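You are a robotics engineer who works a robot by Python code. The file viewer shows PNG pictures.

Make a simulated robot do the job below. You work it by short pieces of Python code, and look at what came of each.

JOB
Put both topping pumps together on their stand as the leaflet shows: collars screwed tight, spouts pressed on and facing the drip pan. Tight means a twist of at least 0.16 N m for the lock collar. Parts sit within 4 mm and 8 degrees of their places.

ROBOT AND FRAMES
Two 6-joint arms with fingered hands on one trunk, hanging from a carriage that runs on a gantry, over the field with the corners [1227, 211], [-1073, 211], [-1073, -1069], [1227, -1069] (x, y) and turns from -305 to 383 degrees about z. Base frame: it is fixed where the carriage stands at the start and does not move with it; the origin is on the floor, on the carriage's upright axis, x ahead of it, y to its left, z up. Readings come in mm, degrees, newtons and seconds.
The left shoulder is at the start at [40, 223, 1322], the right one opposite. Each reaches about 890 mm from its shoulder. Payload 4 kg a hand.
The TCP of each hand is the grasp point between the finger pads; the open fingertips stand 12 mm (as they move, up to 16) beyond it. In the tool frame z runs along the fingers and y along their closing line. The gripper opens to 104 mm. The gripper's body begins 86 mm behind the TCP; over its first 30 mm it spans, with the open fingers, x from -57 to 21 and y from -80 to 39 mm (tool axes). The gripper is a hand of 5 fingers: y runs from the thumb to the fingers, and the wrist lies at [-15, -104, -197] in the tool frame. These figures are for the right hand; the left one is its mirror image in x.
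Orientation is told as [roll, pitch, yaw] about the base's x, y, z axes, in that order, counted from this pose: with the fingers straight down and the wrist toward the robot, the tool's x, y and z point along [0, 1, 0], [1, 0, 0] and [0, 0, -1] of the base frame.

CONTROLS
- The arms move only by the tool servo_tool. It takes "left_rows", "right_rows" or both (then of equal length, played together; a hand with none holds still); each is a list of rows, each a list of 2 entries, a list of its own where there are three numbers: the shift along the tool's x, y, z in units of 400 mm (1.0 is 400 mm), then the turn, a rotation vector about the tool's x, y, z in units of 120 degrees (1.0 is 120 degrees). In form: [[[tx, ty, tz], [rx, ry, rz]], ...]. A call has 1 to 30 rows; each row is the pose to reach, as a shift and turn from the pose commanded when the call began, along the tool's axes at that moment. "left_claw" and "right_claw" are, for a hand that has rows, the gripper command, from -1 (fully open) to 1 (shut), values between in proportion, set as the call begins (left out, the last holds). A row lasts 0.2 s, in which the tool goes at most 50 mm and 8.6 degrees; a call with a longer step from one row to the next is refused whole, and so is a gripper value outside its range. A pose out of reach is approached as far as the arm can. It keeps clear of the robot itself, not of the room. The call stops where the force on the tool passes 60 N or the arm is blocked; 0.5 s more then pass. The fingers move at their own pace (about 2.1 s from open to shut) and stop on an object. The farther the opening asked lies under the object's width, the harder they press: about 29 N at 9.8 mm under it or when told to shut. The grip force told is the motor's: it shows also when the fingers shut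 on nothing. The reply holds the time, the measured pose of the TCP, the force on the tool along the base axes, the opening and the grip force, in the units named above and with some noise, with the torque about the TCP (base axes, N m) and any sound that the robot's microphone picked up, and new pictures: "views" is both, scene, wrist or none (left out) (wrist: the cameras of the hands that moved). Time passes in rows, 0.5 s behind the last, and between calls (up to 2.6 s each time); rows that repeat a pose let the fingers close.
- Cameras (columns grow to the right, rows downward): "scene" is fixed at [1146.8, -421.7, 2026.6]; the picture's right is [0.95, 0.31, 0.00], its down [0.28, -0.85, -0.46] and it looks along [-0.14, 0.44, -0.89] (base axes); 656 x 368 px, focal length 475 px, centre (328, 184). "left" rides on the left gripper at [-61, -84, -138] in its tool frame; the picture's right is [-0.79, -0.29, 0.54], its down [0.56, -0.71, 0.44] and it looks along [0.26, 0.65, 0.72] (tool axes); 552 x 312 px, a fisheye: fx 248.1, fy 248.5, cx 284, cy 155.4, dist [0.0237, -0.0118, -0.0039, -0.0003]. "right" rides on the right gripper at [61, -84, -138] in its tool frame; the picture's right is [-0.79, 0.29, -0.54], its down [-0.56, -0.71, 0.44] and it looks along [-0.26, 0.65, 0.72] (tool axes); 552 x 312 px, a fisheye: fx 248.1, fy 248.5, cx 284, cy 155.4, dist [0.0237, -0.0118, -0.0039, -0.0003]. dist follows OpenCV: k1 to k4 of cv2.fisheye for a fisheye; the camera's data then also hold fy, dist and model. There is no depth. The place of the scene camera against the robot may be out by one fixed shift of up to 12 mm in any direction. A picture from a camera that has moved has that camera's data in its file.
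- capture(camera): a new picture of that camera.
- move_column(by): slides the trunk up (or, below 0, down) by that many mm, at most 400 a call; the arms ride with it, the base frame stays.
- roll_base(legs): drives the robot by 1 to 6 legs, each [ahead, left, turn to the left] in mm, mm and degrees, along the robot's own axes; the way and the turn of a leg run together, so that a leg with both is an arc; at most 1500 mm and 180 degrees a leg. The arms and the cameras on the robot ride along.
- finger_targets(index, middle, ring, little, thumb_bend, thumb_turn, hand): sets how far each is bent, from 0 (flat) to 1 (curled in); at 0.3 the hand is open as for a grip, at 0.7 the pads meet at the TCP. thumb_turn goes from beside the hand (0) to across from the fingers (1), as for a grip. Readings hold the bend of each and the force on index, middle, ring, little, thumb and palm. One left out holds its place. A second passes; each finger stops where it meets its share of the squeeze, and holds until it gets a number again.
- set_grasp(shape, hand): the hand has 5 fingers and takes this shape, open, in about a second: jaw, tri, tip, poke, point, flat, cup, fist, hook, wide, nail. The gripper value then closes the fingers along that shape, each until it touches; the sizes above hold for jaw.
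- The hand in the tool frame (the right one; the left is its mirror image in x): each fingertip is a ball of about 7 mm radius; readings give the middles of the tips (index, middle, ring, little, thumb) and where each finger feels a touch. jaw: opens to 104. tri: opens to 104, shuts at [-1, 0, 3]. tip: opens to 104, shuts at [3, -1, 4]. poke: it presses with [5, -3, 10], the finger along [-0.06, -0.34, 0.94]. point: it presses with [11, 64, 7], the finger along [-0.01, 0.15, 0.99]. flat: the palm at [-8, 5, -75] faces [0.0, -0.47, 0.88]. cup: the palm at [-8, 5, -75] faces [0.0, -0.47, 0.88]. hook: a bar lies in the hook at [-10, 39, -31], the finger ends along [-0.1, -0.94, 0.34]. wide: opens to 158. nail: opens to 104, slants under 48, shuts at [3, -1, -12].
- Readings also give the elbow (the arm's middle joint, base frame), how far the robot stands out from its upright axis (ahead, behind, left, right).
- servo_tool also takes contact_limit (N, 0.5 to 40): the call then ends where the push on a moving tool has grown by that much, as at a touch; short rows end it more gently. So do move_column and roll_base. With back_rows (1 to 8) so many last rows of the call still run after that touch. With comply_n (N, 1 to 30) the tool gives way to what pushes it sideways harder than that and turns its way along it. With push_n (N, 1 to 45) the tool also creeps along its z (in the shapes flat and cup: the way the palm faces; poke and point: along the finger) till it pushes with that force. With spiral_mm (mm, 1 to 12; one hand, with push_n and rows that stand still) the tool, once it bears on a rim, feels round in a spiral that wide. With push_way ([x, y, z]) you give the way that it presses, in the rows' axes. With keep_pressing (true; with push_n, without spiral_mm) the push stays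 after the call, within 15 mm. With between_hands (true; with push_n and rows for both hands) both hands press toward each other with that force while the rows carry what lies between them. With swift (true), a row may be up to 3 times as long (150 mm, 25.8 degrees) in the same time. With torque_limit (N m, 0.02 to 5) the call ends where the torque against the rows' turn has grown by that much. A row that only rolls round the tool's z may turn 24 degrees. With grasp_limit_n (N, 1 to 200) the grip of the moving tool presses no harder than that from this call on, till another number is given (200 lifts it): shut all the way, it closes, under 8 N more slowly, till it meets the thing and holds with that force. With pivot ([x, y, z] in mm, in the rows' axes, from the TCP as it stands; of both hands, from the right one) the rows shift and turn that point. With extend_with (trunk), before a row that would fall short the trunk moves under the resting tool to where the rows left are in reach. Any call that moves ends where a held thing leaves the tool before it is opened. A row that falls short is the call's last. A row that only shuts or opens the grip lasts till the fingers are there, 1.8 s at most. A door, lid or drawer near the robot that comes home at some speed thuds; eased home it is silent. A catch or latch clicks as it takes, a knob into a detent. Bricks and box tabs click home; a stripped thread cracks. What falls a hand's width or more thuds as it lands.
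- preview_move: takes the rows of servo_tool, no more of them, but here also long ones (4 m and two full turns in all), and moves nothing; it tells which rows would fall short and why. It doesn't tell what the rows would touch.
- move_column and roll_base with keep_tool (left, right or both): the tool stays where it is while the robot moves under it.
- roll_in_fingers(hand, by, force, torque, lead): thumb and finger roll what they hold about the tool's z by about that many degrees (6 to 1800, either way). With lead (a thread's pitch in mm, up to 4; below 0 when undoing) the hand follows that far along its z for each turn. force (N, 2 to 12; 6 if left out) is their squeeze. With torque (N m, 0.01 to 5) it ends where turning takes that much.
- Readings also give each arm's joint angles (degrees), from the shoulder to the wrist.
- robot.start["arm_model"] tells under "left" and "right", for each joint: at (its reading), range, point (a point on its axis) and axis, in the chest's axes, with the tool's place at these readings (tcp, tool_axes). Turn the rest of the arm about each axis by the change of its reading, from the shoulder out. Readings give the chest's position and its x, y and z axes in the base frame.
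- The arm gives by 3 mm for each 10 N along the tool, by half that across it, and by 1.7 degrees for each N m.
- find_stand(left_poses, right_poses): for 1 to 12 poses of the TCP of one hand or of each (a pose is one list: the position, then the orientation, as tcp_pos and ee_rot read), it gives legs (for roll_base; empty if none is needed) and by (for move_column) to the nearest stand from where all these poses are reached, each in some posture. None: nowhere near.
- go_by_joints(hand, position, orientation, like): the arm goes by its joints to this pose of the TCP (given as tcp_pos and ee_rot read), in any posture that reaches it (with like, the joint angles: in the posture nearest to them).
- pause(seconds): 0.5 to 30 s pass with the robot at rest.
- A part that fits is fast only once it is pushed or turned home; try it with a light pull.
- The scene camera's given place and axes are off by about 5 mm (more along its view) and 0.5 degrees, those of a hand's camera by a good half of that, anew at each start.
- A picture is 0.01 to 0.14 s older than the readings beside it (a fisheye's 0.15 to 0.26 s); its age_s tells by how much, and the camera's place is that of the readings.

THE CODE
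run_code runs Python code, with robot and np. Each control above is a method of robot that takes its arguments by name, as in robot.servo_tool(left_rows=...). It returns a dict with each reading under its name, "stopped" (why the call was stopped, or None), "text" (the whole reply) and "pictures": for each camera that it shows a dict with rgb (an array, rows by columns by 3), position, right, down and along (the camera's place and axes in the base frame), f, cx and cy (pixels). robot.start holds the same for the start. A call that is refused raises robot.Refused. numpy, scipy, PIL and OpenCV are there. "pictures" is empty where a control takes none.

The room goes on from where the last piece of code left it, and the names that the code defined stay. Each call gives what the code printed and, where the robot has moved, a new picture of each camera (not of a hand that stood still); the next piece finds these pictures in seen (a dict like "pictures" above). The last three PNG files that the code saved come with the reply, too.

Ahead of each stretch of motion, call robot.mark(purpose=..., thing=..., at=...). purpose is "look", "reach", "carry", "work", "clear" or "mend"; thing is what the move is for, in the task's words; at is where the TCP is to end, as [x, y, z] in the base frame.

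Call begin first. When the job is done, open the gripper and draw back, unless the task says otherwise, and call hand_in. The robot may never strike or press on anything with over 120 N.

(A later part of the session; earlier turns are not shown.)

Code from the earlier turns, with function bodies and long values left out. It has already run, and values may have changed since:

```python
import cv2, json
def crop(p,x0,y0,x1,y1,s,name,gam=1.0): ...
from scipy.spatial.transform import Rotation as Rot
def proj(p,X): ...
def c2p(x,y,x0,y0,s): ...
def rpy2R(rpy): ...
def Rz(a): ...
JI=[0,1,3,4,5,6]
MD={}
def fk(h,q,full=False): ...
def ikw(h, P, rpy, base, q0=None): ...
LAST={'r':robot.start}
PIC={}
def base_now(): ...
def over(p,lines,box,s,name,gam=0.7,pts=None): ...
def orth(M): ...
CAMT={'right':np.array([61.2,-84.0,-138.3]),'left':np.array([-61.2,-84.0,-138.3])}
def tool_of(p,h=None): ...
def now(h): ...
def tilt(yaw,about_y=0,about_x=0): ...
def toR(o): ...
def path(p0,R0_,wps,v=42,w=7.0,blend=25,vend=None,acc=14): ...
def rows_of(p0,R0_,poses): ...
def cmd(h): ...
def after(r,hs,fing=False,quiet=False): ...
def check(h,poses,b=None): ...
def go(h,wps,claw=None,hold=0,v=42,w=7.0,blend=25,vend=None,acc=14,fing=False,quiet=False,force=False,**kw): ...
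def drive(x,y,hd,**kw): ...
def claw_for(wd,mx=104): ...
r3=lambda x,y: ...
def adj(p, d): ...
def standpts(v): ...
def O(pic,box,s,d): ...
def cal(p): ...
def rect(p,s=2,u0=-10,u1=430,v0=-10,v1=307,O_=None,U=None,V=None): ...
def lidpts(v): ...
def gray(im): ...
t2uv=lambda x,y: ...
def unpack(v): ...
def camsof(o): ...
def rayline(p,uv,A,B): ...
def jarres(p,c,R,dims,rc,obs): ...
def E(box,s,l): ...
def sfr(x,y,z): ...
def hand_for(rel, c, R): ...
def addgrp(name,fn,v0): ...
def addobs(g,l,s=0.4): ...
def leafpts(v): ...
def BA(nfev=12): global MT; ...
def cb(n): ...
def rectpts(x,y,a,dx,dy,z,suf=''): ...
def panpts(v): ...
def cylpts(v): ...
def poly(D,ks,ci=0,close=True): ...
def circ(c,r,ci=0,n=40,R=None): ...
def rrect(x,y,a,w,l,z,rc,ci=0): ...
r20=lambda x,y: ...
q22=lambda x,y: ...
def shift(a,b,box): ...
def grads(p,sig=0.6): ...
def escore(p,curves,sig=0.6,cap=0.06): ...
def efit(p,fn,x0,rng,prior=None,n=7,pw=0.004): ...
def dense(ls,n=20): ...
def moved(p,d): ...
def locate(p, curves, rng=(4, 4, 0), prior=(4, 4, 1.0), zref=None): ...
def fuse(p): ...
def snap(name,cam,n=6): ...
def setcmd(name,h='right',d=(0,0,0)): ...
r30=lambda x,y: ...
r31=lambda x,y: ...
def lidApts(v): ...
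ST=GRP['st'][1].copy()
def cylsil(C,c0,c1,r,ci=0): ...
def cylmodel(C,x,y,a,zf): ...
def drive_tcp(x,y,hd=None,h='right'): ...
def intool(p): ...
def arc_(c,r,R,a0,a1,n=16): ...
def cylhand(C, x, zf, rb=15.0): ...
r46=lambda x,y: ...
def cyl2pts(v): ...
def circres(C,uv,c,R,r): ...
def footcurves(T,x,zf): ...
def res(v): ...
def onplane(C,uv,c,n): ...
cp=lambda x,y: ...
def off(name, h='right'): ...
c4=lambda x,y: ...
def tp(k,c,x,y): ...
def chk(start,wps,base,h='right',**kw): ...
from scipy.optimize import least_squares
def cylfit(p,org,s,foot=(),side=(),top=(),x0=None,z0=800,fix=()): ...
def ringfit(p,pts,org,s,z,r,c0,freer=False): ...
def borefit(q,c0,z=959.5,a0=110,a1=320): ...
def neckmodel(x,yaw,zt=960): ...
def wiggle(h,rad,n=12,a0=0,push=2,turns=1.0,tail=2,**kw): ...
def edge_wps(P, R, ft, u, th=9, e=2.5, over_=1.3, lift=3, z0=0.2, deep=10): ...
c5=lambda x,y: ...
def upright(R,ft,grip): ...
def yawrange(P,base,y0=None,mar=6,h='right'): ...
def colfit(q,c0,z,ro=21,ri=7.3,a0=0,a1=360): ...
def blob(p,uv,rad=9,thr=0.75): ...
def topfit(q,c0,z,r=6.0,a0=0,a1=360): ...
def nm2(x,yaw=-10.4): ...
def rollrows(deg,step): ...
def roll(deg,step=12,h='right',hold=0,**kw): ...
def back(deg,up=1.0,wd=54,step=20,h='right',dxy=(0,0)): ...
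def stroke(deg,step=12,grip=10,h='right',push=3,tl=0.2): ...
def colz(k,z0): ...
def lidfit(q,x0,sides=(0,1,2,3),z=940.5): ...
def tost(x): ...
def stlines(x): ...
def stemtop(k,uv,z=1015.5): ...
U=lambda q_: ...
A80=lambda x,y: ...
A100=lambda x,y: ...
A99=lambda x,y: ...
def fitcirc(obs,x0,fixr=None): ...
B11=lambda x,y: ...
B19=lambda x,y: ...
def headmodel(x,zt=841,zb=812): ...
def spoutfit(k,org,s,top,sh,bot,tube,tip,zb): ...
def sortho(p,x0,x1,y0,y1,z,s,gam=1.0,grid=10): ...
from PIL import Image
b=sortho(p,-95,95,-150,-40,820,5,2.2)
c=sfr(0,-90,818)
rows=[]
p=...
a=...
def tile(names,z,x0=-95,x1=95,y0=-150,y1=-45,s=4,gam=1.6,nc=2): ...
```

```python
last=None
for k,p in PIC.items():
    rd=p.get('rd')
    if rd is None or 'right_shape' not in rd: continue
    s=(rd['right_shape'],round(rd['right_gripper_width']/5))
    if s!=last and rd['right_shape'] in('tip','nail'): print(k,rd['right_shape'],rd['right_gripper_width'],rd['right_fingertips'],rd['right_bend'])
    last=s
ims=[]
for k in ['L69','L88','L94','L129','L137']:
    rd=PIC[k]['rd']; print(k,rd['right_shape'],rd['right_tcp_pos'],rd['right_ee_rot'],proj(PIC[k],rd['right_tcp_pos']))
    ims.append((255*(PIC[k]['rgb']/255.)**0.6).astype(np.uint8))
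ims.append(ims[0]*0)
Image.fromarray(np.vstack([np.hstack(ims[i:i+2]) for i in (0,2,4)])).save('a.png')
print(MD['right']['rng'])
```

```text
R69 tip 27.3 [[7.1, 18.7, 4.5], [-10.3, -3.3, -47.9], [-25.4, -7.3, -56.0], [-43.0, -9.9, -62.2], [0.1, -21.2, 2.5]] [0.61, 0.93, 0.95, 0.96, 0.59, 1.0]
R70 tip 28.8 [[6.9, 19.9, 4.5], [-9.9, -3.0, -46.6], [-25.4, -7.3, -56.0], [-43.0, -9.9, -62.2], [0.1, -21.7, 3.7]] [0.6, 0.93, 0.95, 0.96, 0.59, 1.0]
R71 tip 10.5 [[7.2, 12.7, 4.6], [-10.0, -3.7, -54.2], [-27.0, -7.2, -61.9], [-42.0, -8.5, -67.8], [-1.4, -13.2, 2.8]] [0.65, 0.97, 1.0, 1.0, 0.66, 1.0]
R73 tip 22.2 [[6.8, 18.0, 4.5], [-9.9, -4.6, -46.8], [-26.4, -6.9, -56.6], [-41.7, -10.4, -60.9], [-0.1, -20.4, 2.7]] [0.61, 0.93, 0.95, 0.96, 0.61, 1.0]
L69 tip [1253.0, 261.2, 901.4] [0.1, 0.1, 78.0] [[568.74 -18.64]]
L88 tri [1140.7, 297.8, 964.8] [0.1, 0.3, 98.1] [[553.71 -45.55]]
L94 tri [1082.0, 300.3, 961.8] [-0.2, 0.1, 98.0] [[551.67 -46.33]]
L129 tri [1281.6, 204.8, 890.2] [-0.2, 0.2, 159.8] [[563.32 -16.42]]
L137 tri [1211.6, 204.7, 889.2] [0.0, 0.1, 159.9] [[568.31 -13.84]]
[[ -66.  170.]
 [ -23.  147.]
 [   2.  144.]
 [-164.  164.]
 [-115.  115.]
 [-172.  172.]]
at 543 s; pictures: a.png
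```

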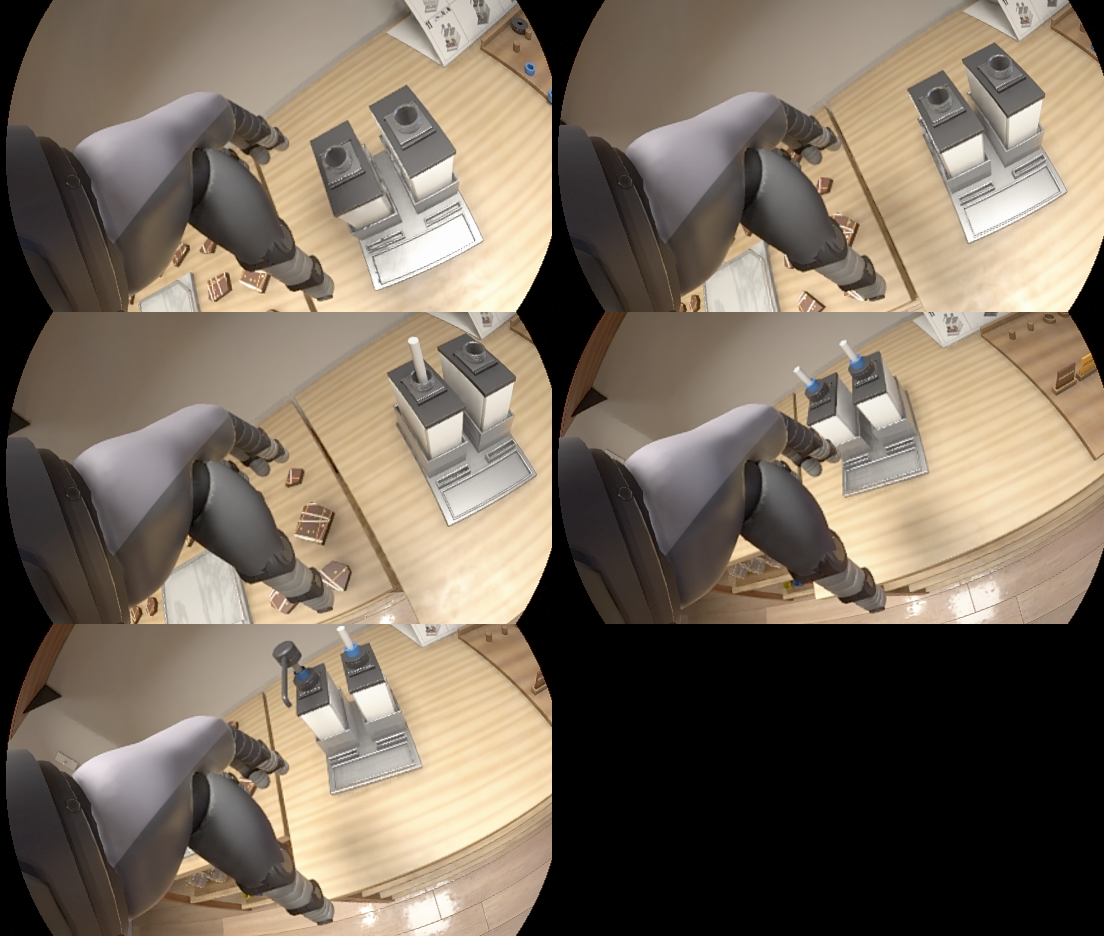

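```python
snap('L142','left'); snap('S142','scene')
crop(PIC['L142'],276,0,552,312,3,'a.png',0.6)
print(proj(PIC['L142'],LAST['r']['right_tcp_pos']))
ims=[]
for k in ['S0','S2','S6','S16','S22','S23','S24','S34','S57','S62','S63','S116','S133','S142']:
    p=PIC[k]; rd=p.get('rd')
    if rd is None: continue
    for h in('right','left'):
        uv=proj(p,np.array(rd[h+'_tcp_pos'])+[0,0,100])[0]
        if 10<uv[0]<640 and 10<uv[1]<360:
            print(k,h,rd[h+'_tcp_pos'],rd[h+'_ee_rot'],rd[h+'_shape'],uv)
            x0=int(np.clip(uv[0]-60,0,536)); y0=int(np.clip(uv[1]-60,0,248))
            im=cv2.resize((255*(p['rgb'][y0:y0+120,x0:x0+120]/255.)**0.7).astype(np.uint8),None,fx=3,fy=3,interpolation=cv2.INTER_CUBIC); cv2.putText(im,k+h[0],(5,20),0,0.6,(255,255,0),2); ims.append(im)
while len(ims)%4: ims.append(ims[0]*0)
Image.fromarray(np.vstack([np.hstack(ims[i:i+4]) for i in range(0,len(ims),4)])).save('b.png')
```

```text
[[555.49 -71.54]]
S2 right [1453.5, 263.9, 1036.0] [0.0, 0.0, 90.9] jaw [556.65 144.46]
S2 left [672.3, 122.3, 1043.8] [0.0, 0.0, 91.1] jaw [204.8  102.78]
S6 right [520.9, 244.4, 1064.8] [-17.1, -0.2, 169.7] jaw [166.82  42.67]
S16 right [1300.1, 3.5, 983.3] [-0.4, 0.5, 178.4] wide [459.51 238.4 ]
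S16 left [580.4, -132.1, 1043.6] [0.0, 0.0, 101.0] jaw [113.08 185.68]
S22 right [524.1, 268.9, 953.5] [0.0, 0.5, 79.8] wide [184.88  66.76]
S23 right [523.9, 278.4, 954.3] [0.0, 0.2, 79.9] wide [186.31  63.9 ]
S24 right [598.9, 230.0, 999.4] [0.0, 0.0, 87.4] wide [200.28  73.01]
S34 right [598.5, 239.2, 1004.0] [0.0, 0.2, 87.7] wide [201.26  69.  ]
S57 right [628.0, 235.2, 1076.9] [-0.3, -10.2, 120.0] tri [204.64  52.39]
S62 right [622.4, 252.0, 960.5] [0.5, -3.5, 124.1] tri [215.82  78.9 ]
S63 right [825.9, 300.4, 884.1] [0.0, -0.1, 110.2] tri [297.99 102.32]
S116 right [620.2, 250.7, 963.2] [0.0, -0.2, 81.2] tri [214.6   78.39]
S133 right [530.4, 264.0, 1033.0] [0.1, -0.1, 149.2] tri [177.74  47.17]
S142 right [620.5, 248.9, 1070.1] [-0.2, 0.3, 149.4] tri [204.85  49.49]
at 543 s; pictures: a.png, b.png
```

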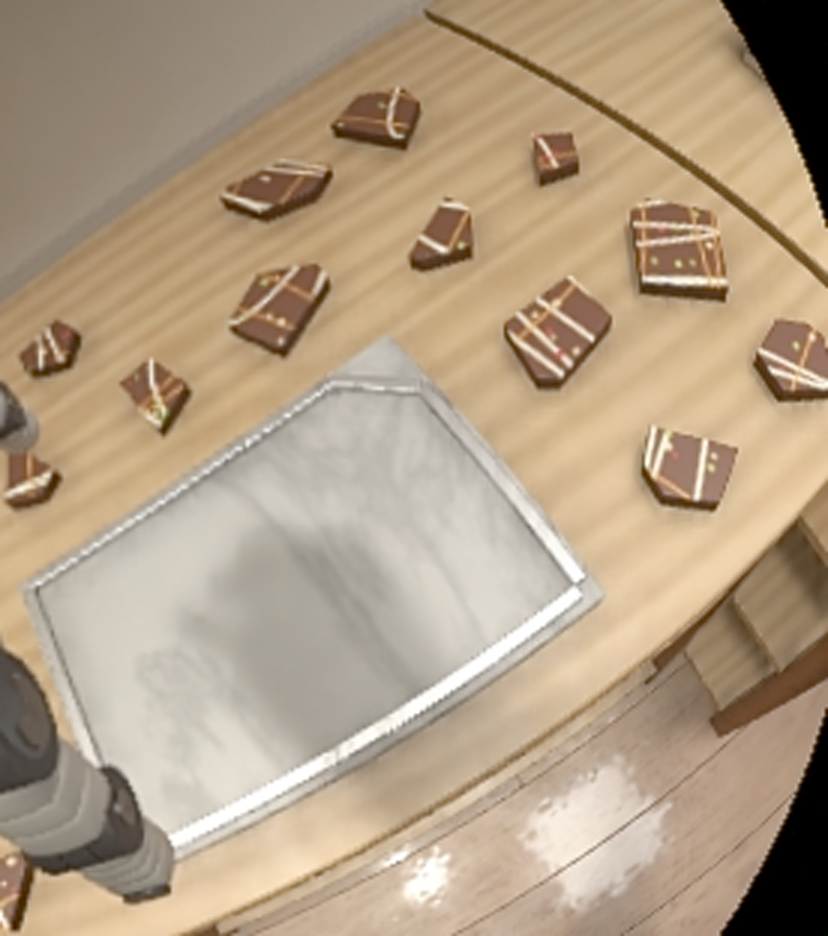

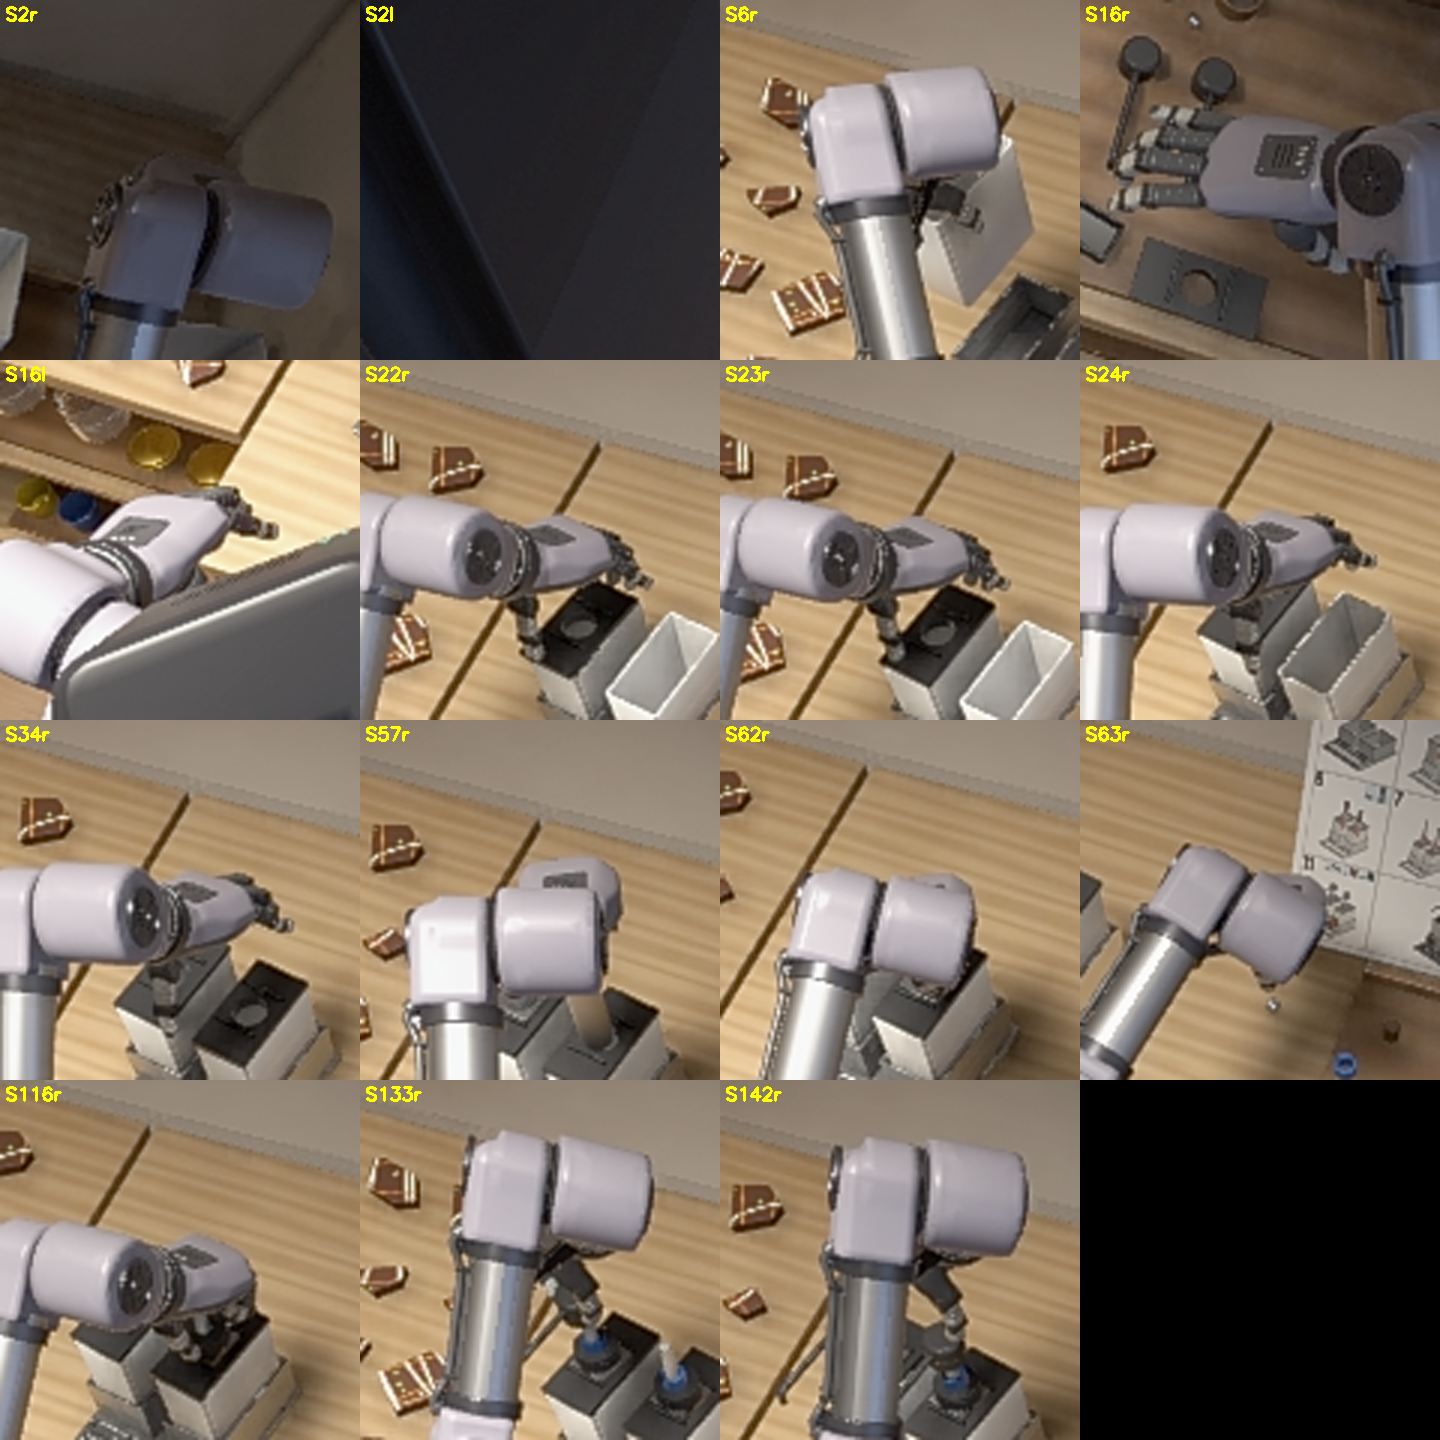

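```python
print(robot.start['arm_model']['right'])
q=np.array(LAST['r']['right_joint angles'])[JI]; b=base_now()
q_,e,m,pts=ikw('right',LAST['r']['right_tcp_pos'],LAST['r']['right_ee_rot'],b,q); print(q_,pts)
over(PIC['S142'],[pts],(100,0,330,230),4,'a.png',pts=pts)
P,R=now('right'); print((pts-P)@R)
```

```text
{'at': [30.0, 27.17, 0.0, 96.84, 26.93, -89.1, 3.09], 'range': [[-66.0, 170.0], [-23.0, 147.0], [0.0, 0.0], [2.0, 144.0], [-164.0, 164.0], [-115.0, 115.0], [-172.0, 172.0]], 'point': [[40.0, -152.3, 0.0], [40.0, -223.0, 0.0], [85.9, -270.1, -79.5], [219.3, -380.1, -250.0], [315.5, -388.5, -213.2], [487.7, -439.5, -87.6], [520.8, -439.6, -131.5]], 'axis': [[0.0, -1.0, 0.0], [-0.866, 0.0, -0.5], [0.0, 0.0, 0.0], [-0.2283, -0.8897, 0.3954], [0.8069, 0.0544, 0.5882], [0.0432, -0.9985, 0.0331], [0.6017, -0.0004, -0.7987]], 'slides': [False, False, False, False, False, False, False], 'tcp': [592.1, -424.6, -284.8], 'tool_axes': [[-0.0001, 1.0, -0.0006], [1.0, 0.0001, -0.0001], [-0.0001, -0.0006, -1.0]]}
[  36.07   28.35   99.15   62.31 -107.4   -37.47] [[ 439.74 -261.57 1321.4 ]
 [ 510.44 -261.65 1321.4 ]
 [ 674.02  -59.05 1094.41]
 [ 680.9    31.01 1144.63]
 [ 716.74  208.62 1267.91]
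 [ 688.6   225.53 1223.81]]
[[ 531.66 -106.53 -254.03]
 [ 495.67 -167.39 -253.72]
 [ 239.16 -204.33  -25.32]
 [ 157.93 -164.41  -75.18]
 [ -13.77 -104.88 -197.68]
 [ -13.72  -71.97 -153.64]]
at 543 s; pictures: a.png
```

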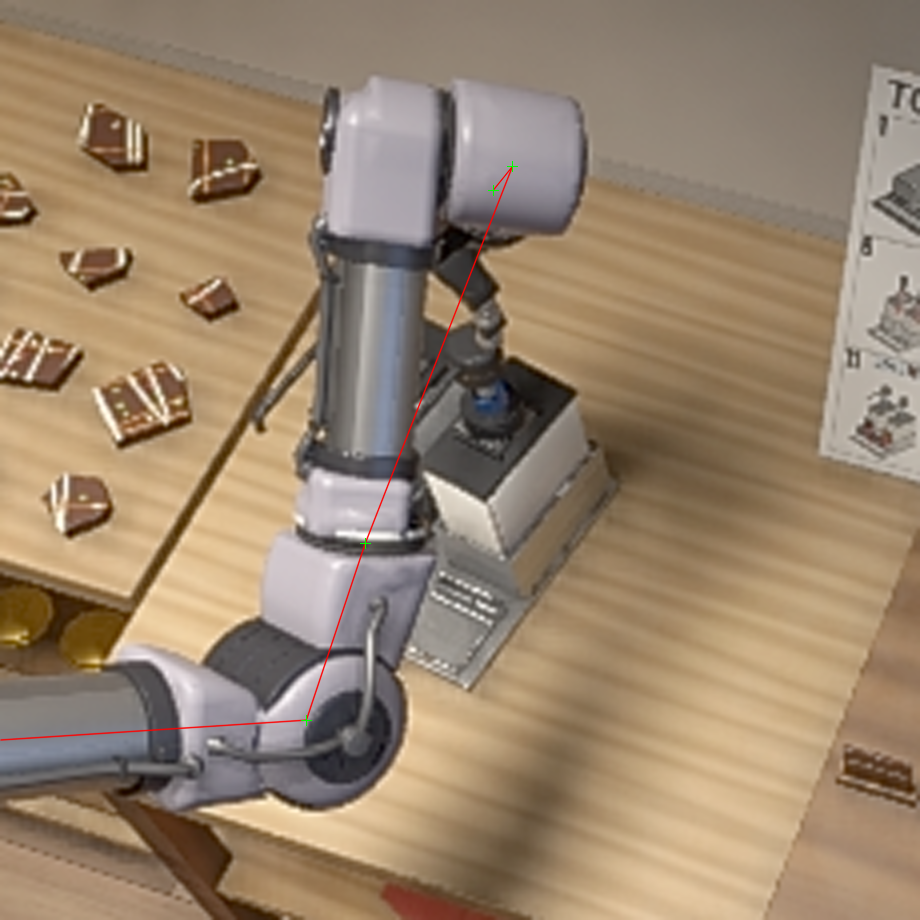

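```python
def chain(pts,n=4):
    o=[]
    for a,b in zip(pts[:-1],pts[1:]):
        for t in np.linspace(0,1,n,endpoint=False): o.append(np.array(a,float)*(1-t)+np.array(b,float)*t)
    return o+[np.array(pts[-1],float)]
def handsph(w=50,shape='tip'):
    g=w/2+7
    S={}
    S['index']=chain([(8.8,g,4,7),(10,g+9,-18,9),(11,g*0.6+27,-45,10),(12,28,-85,13)])
    S['thumb']=chain([(0,-g-1,2.5,7),(0,-g-10,-22,10),(-3,-g*0.6-31,-50,14),(-5,-50,-85,22)])
    c=[]
    if shape=='tri': S['middle']=chain([(-9.5,g,4,7),(-9.5,g+9,-18,9),(-9.5,g*0.6+27,-45,10),(-9.5,28,-88,13)])
    else: c+=chain([(-10,28,-86,12),(-10,24,-32,10),(-10,2,-22,9),(-10,-4,-48,7)])
    c+=chain([(-29,26,-88,12),(-29,20,-35,10),(-28,0,-26,9),(-26,-7,-56,7)])
    c+=chain([(-47,22,-92,11),(-48,14,-42,10),(-46,-3,-38,9),(-43,-10,-62,7)])
    S['curled']=c
    S['palm']=sum([chain([(x,14,-100,25),(x,-25,-118,28),(x*0.5-7,-68,-150,34)]) for x in(-33,-18,-3)],[])
    S['cam']=[np.array([61,-84,-138,15.])]
    return {k:np.array(v) for k,v in S.items()}
def armsph(q,b):
    p,RR,pts,axs=fk('right',q,True); Rb=Rz(b[2]); c=np.array([b[0],b[1],b[3]])
    w=pts[4]; a5=axs[4]; e=pts[2]; f0=pts[3]; f1=f0+axs[3]*((w-f0)@axs[3])
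    u=(f1-w)/np.linalg.norm(f1-w)
    S=chain([np.r_[w-u*5,50],np.r_[f1,50]],3)+chain([np.r_[f1,45],np.r_[f0,42],np.r_[e,62]],5)+chain([np.r_[e,60],np.r_[pts[1],50]],5)
    S=np.array(S); S[:,:3]=S[:,:3]@Rb.T+c; return S
def boxd(P,lo,hi):
    d=np.maximum(np.array(lo)-P,P-np.array(hi)); return np.linalg.norm(np.maximum(d,0),axis=1)+np.minimum(d.max(1),0)
def segd(P,a,b):
    a=np.array(a,float); b=np.array(b,float); t=np.clip((P-a)@(b-a)/((b-a)@(b-a)),0,1); return np.linalg.norm(P-a-np.outer(t,b-a),axis=1)
def obst(S,labels=()):
    P=(S[:,:3]-[ST[0],ST[1],0])@Rz(ST[2]); r=S[:,3]; D={}
    D['spout']=np.min([np.minimum(np.minimum(segd(P,(x,0,1025),(x,-106,1022))-5,segd(P,(x,-108,1020),(x,-109,1012))-5),segd(P,(x,0,950),(x,0,1020))-23) for x in(-46,46)],0)
    D['jar']=np.min([np.minimum(boxd(P,(x-30,-55,800),(x+30,55,941)),boxd(P,(x-34,-60,800),(x+34,60,867))) for x in(-46,46)],0)
    D['plate']=boxd(P,(-84,-139,780),(84,63,821))
    D['table']=np.where(S[:,1]>-130,S[:,2]-np.where(S[:,0]>880,812,800),200)
    for x in labels: D['lab%d'%x]=boxd(P,(x-25,-79,816),(x+25,-75,866))
    return {k:float(np.min(v-r)) for k,v in D.items()}
def world(S,P,R): o=S.copy(); o[:,:3]=S[:,:3]@R.T+P; return o
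TI=np.array([8.8,32,4.]); TT=np.array([0,-33,2.5]); PM=(TI+TT)/2
yv=(TI-TT)/np.linalg.norm(TI-TT); zv=np.array([0,0,1.])-yv*yv[2]; zv/=np.linalg.norm(zv); PF=np.stack([np.cross(yv,zv),yv,zv],1)  # pinch frame in tool
def labR(yaw,style,phi,th=0):
    R0=rpy2R([0,0,0 if style=='L' else 180])
    return Rz(yaw)@Rot.from_euler('y',th,degrees=True).as_matrix()@Rot.from_euler('x',phi,degrees=True).as_matrix()@R0@PF.T
HS=handsph(56)
for style in 'LR':
  for phi in (30,40,50,60,70):
    for x in(-46.5,46.5):
        R=labR(ST[2],style,phi); out={}
        for dz in (0,18):
            P=sfr(x,-77,856+dz)-R@PM
            for k,S in HS.items():
                for o,d in obst(world(S,P,R),labels=([-46.5] if x>0 else [])).items():
                    if d<22: out[k+'-'+o]=min(out.get(k+'-'+o,99),round(d))
        cam=P+R@CAMT['right']
        print(style,phi,x,out,'cam',np.round(tost(cam)[:2]),round(cam[2]))
```

```text
L 30 -46.5 {'index-jar': 10, 'thumb-jar': 10, 'palm-spout': 22} cam [-125.  -88.] 1029
L 30 46.5 {'index-jar': 11, 'thumb-jar': 10, 'thumb-lab-46': 17, 'palm-spout': 13, 'cam-spout': -5} cam [-32. -88.] 1029
L 40 -46.5 {'index-jar': 10, 'thumb-jar': 10} cam [-125. -115.] 1024
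L 40 46.5 {'index-jar': 11, 'thumb-jar': 10, 'thumb-lab-46': 18, 'cam-spout': -4} cam [ -32. -115.] 1024
L 50 -46.5 {'index-jar': 10, 'thumb-jar': 10, 'curled-plate': 14} cam [-125. -141.] 1016
L 50 46.5 {'index-jar': 10, 'thumb-jar': 10, 'thumb-lab-46': 18, 'curled-plate': 14, 'cam-spout': 15} cam [ -32. -141.] 1016
L 60 -46.5 {'index-jar': 10, 'thumb-jar': 10, 'curled-plate': 2} cam [-125. -164.] 1002
L 60 46.5 {'index-jar': 10, 'thumb-jar': 10, 'thumb-lab-46': 19, 'curled-plate': 2} cam [ -32. -164.] 1002
L 70 -46.5 {'index-jar': 10, 'thumb-jar': 10, 'curled-plate': -10, 'curled-table': 11} cam [-125. -185.] 985
L 70 46.5 {'index-jar': 10, 'thumb-jar': 10, 'thumb-lab-46': 20, 'curled-plate': -10, 'curled-table': 11} cam [ -32. -185.] 985
R 30 -46.5 {'index-jar': 10, 'thumb-jar': 10, 'curled-jar': -12, 'palm-spout': -6, 'palm-jar': 22, 'curled-spout': 21} cam [  32. -205.] 961
R 30 46.5 {'index-jar': 10, 'index-lab-46': 18, 'thumb-jar': 10, 'curled-jar': -12, 'palm-spout': -4, 'palm-jar': 22, 'curled-spout': 21} cam [ 125. -205.] 961
R 40 -46.5 {'index-jar': 10, 'thumb-jar': 10, 'curled-jar': 0, 'palm-spout': 2, 'curled-spout': 19} cam [  32. -219.] 938
R 40 46.5 {'index-jar': 10, 'index-lab-46': 19, 'thumb-jar': 10, 'curled-jar': 0, 'palm-spout': 2, 'curled-spout': 19} cam [ 125. -219.] 938
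R 50 -46.5 {'index-jar': 10, 'thumb-jar': 10, 'curled-jar': 12, 'palm-spout': 17} cam [  32. -227.] 912
R 50 46.5 {'index-jar': 10, 'index-lab-46': 19, 'thumb-jar': 10, 'curled-jar': 12, 'palm-spout': 17} cam [ 125. -227.] 912
R 60 -46.5 {'index-jar': 10, 'thumb-jar': 10} cam [  32. -232.] 885
R 60 46.5 {'index-jar': 10, 'index-lab-46': 20, 'thumb-jar': 10} cam [ 125. -232.] 885
R 70 -46.5 {'index-jar': 10, 'thumb-jar': 10} cam [  32. -231.] 858
R 70 46.5 {'index-jar': 10, 'index-lab-46': 21, 'thumb-jar': 10} cam [ 125. -231.] 858
at 543 s; pictures: none, as the robot has not moved
```

```python
c=np.array([1000,126,835.]); rows=[]
for k,p in PIC.items():
    if k[0]=='S': continue
    d=c-p['position']; uv=proj(p,c)[0]; z=d@p['along']
    if z>0 and 20<uv[0]<530 and 5<uv[1]<305 and np.linalg.norm(d)<420:
        rows.append((np.linalg.norm(d),k,uv,np.round(p['position'])))
rows.sort(key=lambda a:a[0])
for a in rows[:40]: print('%.0f'%a[0],a[1],np.round(a[2]),a[3])
ims=[]
for a in rows[:12]:
    p=PIC[a[1]]; uv=a[2]; x0=int(np.clip(uv[0]-60,0,552-120)); y0=int(np.clip(uv[1]-60,0,312-120))
    im=cv2.resize((255*(p['rgb'][y0:y0+120,x0:x0+120]/255.)**0.6).astype(np.uint8),None,fx=3.2,fy=3.2,interpolation=cv2.INTER_CUBIC); cv2.putText(im,a[1],(5,20),0,0.6,(255,255,0),2); ims.append(im)
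Image.fromarray(np.vstack([np.hstack(ims[i:i+4]) for i in range(0,len(ims),4)])).save('a.png')
```

```text
135 R100 [188. 236.] [1013.   93.  965.]
192 R99 [174. 253.] [1009.   93. 1024.]
237 R81 [299. 176.] [ 943.  -30. 1004.]
281 R80 [271. 197.] [ 940.  -29. 1061.]
282 R75 [383. 235.] [829. -36. 991.]
296 R88 [ 25. 268.] [1092.  207. 1104.]
321 R74 [343. 242.] [ 832.  -40. 1052.]
332 R137 [206.  41.] [1270.  118. 1028.]
354 R19 [ 80. 116.] [1171.   15. 1124.]
390 R129 [217.  15.] [1338.  118. 1028.]
Traceback (most recent call last):
  File "code208", line 13, in <module>
    Image.fromarray(np.vstack([np.hstack(ims[i:i+4]) for i in range(0,len(ims),4)])).save('a.png')
                    ~~~~~~~~~^^^^^^^^^^^^^^^^^^^^^^^^^^^^^^^^^^^^^^^^^^^^^^^^^^^^^^
ValueError: all the input array dimensions except for the concatenation axis must match exactly, but along dimension 1, the array at index 0 has size 1536 and the array at index 2 has size 768
at 543 s; pictures: none, as the robot has not moved
```

```python
crop(PIC['R100'],90,110,290,312,6,'a.png',0.55)
crop(PIC['R81'],230,100,380,240,8,'b.png',0.6)
crop(PIC['R137'],170,0,250,110,10,'c.png',0.55)
```

```text
at 543 s; pictures: a.png, b.png, c.png
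```

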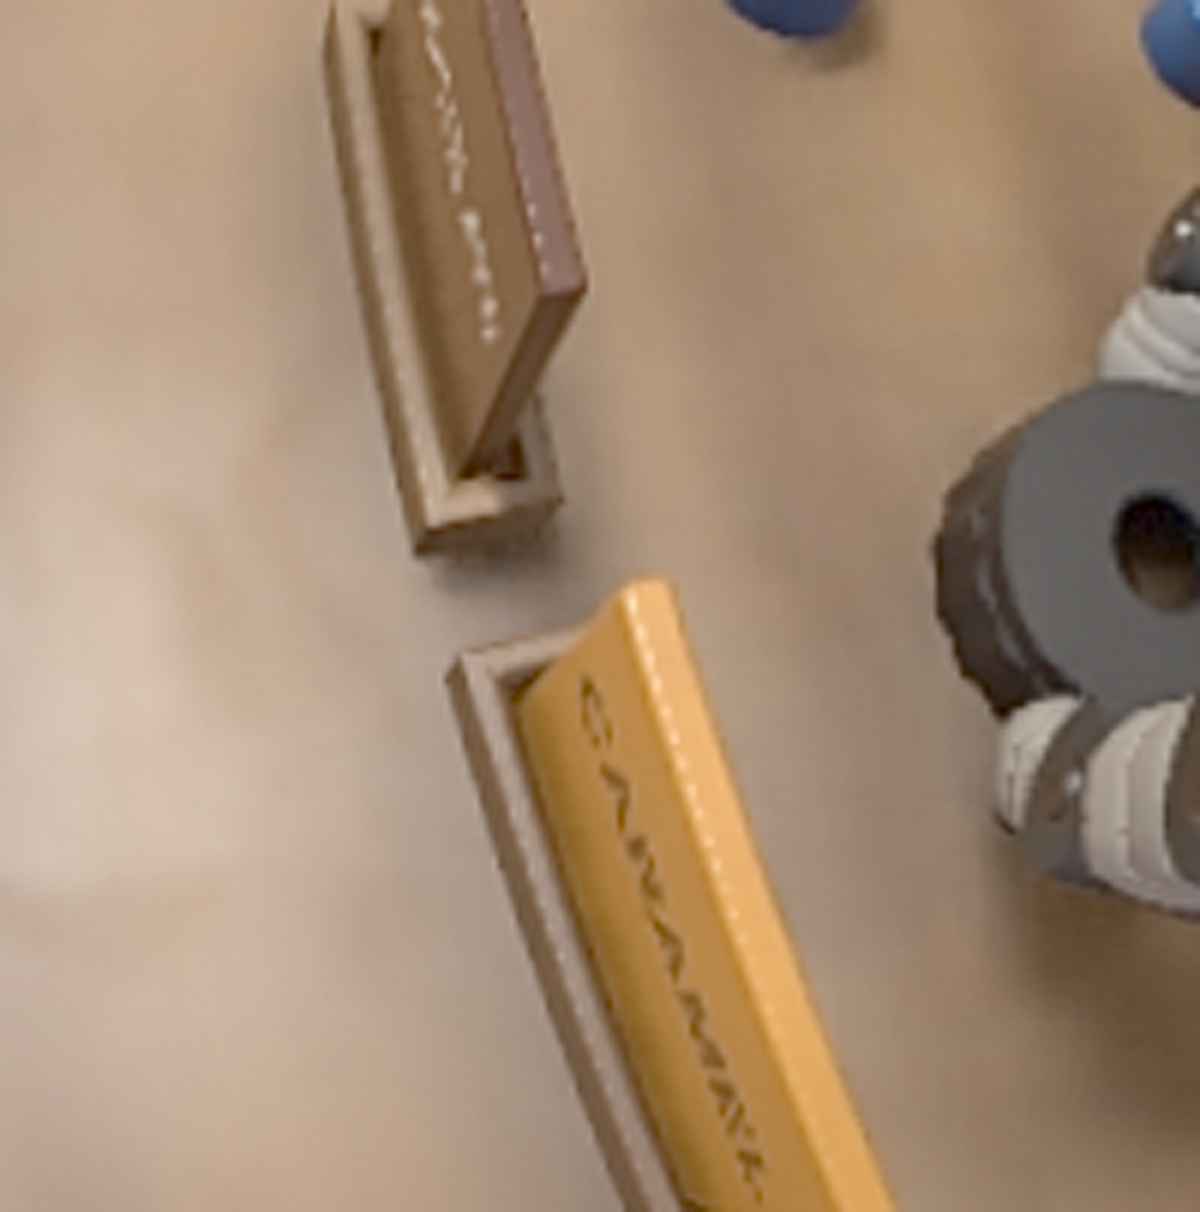

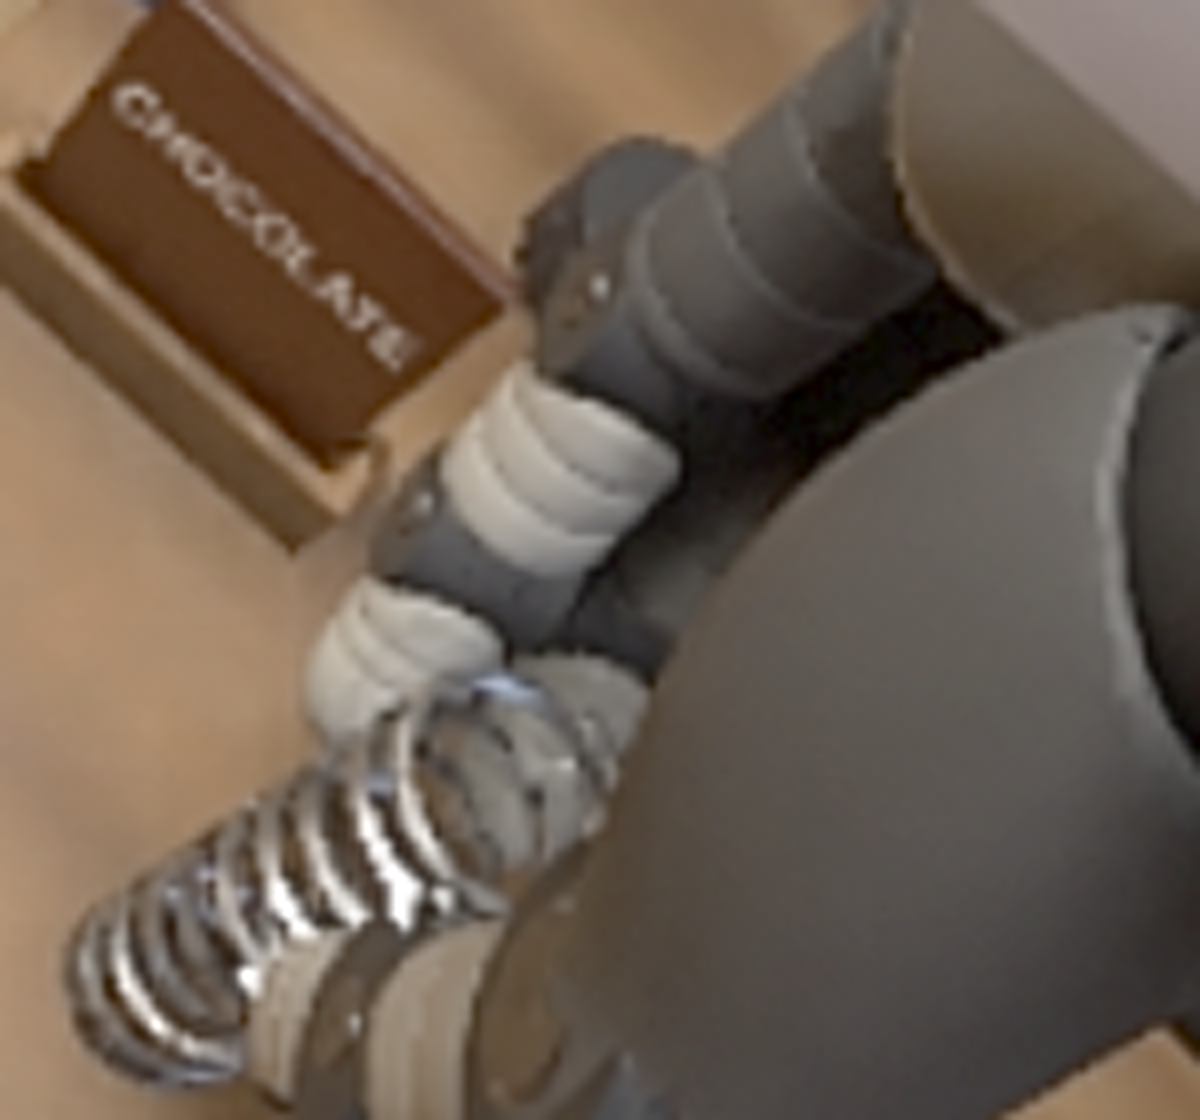

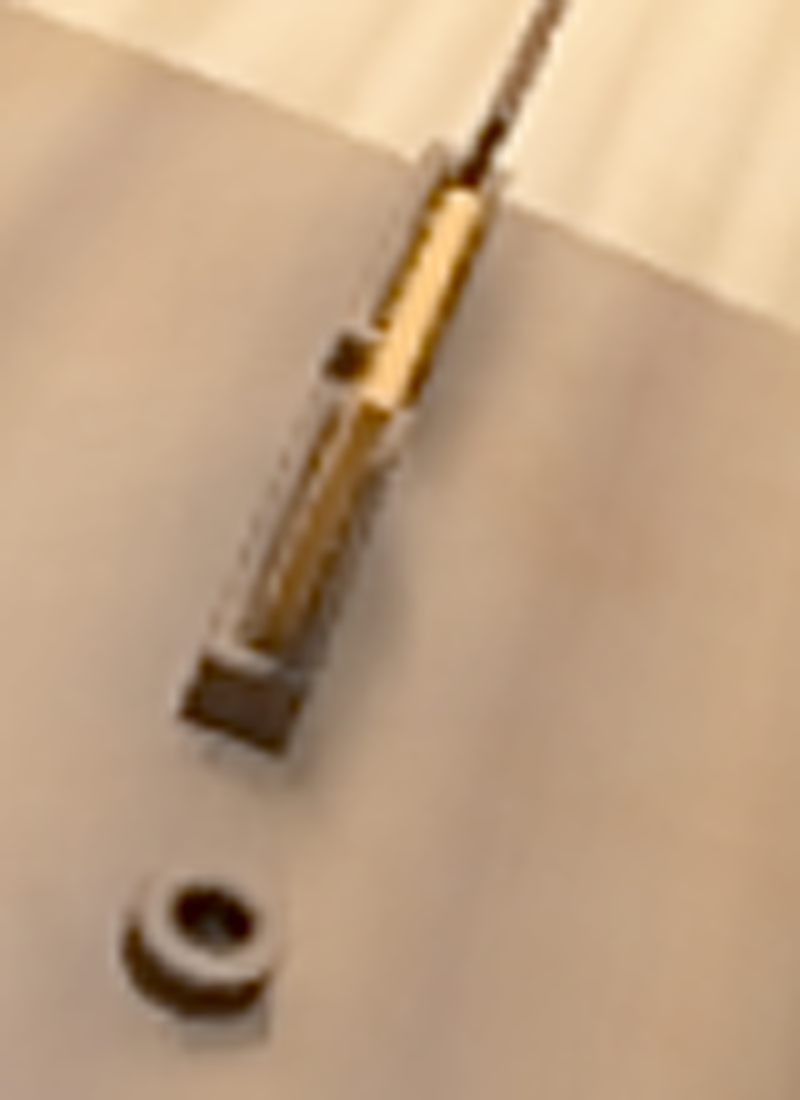

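```python
crop(PIC['R8'],130,138,200,215,14,'a.png',1.0)
crop(PIC['R8'],75,228,145,312,14,'b.png',0.8)
uv=proj(PIC['R14'],sfr(0,-77,822))[0]; print(uv)
crop(PIC['R14'],150,120,205,205,14,'c.png',1.3)
```

```text
[175.47 165.34]
at 543 s; pictures: a.png, b.png, c.png
```

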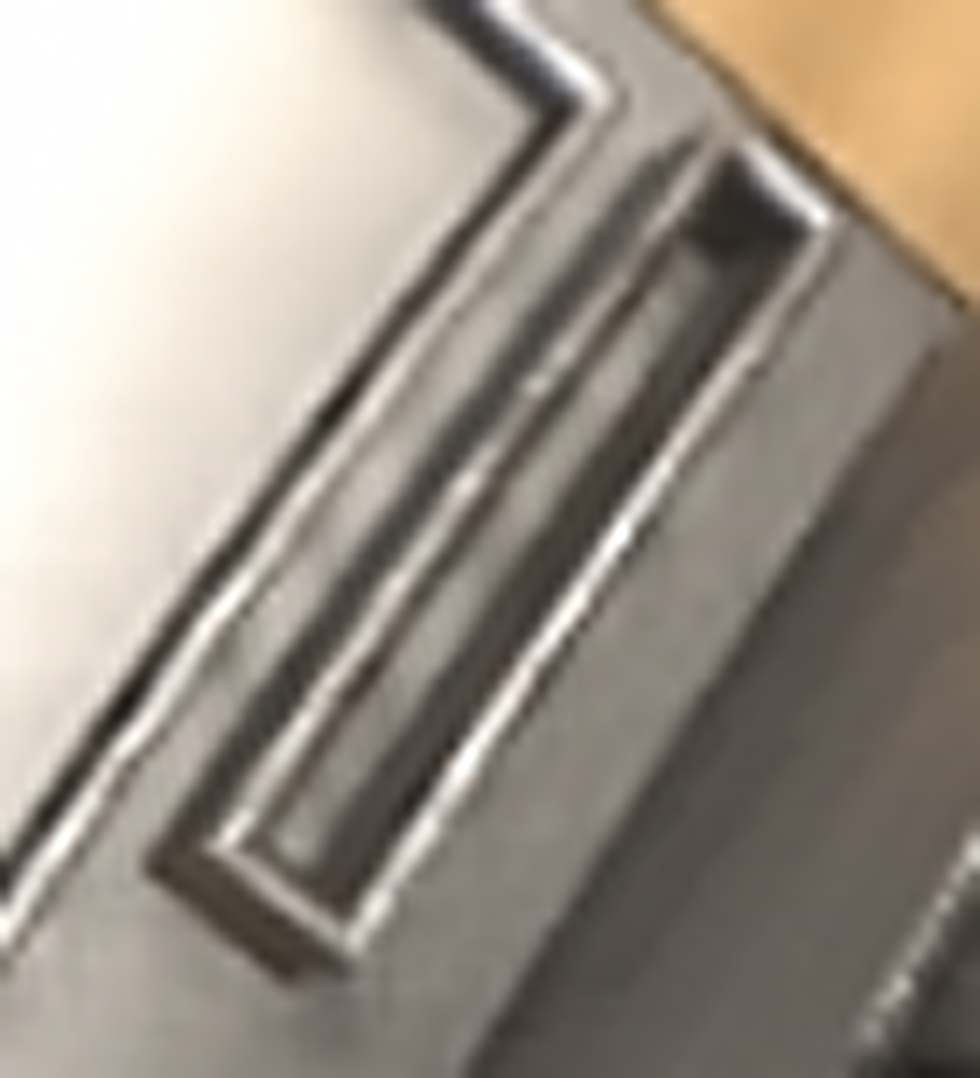

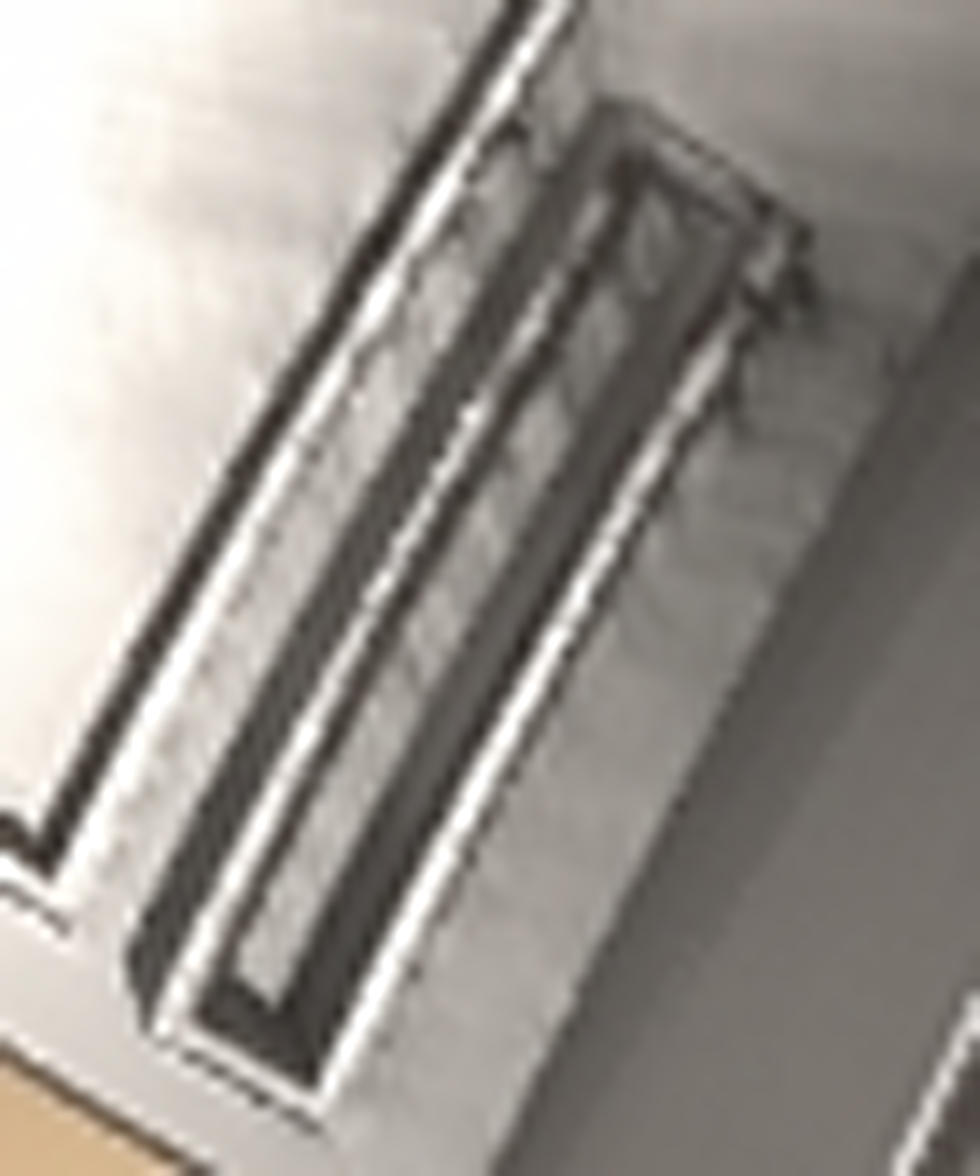

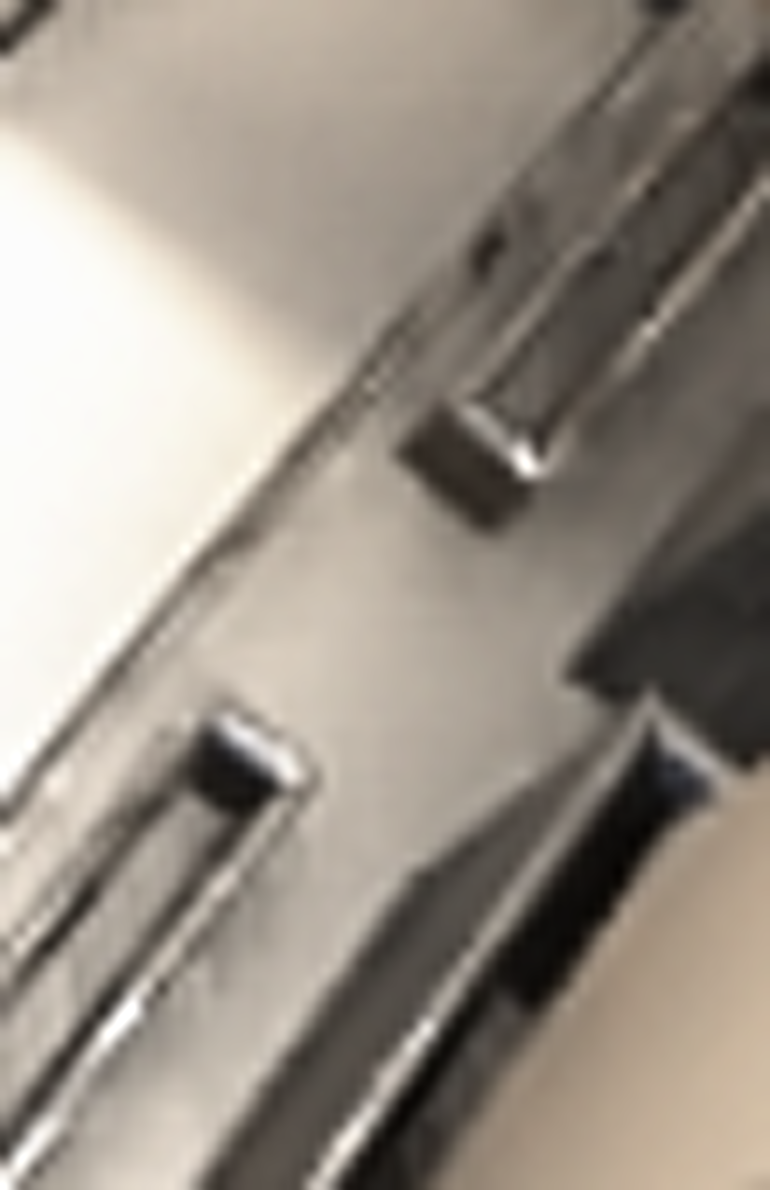

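```python
obs=[]
def add(k,org,s,items):
    for uv,key in items: obs.append((k,c2p(uv[0],uv[1],org[0],org[1],s),key))
# key: slot sign, end sign, front/back sign, kind
add('R8',(130,138),14,[((245,838),(-1,1,-1,'it')),((345,925),(-1,1,1,'it')),((735,148),(-1,-1,-1,'it')),((808,222),(-1,-1,1,'it')),((205,848),(-1,1,-1,'ot')),((357,965),(-1,1,1,'ot')),((148,865),(-1,1,-1,'ob')),((288,985),(-1,1,1,'ob')),((712,265),(-1,-1,1,'ib'))])
add('R8',(75,228),14,[((630,152),(1,-1,-1,'it')),((757,235),(1,-1,1,'it')),((190,1015),(1,1,-1,'it')),((315,1090),(1,1,1,'it')),((152,1035),(1,1,-1,'ot')),((328,1138),(1,1,1,'ot')),((125,955),(1,1,-1,'ob')),((278,1008),(1,1,1,'ib'))])
add('R14',(150,120),14,[((445,402),(-1,1,-1,'ot')),((540,490),(-1,1,1,'ot')),((398,452),(-1,1,-1,'ob')),((492,535),(-1,1,1,'ob')),((205,735),(1,-1,-1,'it')),((283,790),(1,-1,1,'it')),((240,820),(1,-1,1,'ib'))])
def slotpt(x,key):
    sx,cy,li,wi,t,zt,zb,wb=x[:8]; s,e,f,kind=key
    l,w,z={'it':(li,wi,zt),'ot':(li+t,wi+t,zt),'ob':(li+t,wi+t,zb),'ib':(li-(wi-wb),wb,zb)}[kind]
    return np.array([s*sx+e*l,cy+f*w,z])
def res(x):
    o=[]
    for k,uv,key in obs:
        d=x[8:11] if k=='R8' else x[11:14]
        o+=list(proj(PIC[k],sfr(*(slotpt(x,key)+d)))[0]-uv)
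    return o+list(x[8:14]*0.25)+[(x[0]-46)*0.6]
s_=least_squares(res,[46,-77,27,3.5,2,824,814,2.5,0,0,0,0,0,0]); print(s_.x,np.sqrt(np.mean(s_.fun**2)))
```

```text
[ 45.68 -79.68  26.67   3.68   1.76 830.19 818.23   3.03  -1.39  -0.59  -0.1   -0.5    0.59   0.1 ] 0.35924778369956073
at 543 s; pictures: none, as the robot has not moved
```

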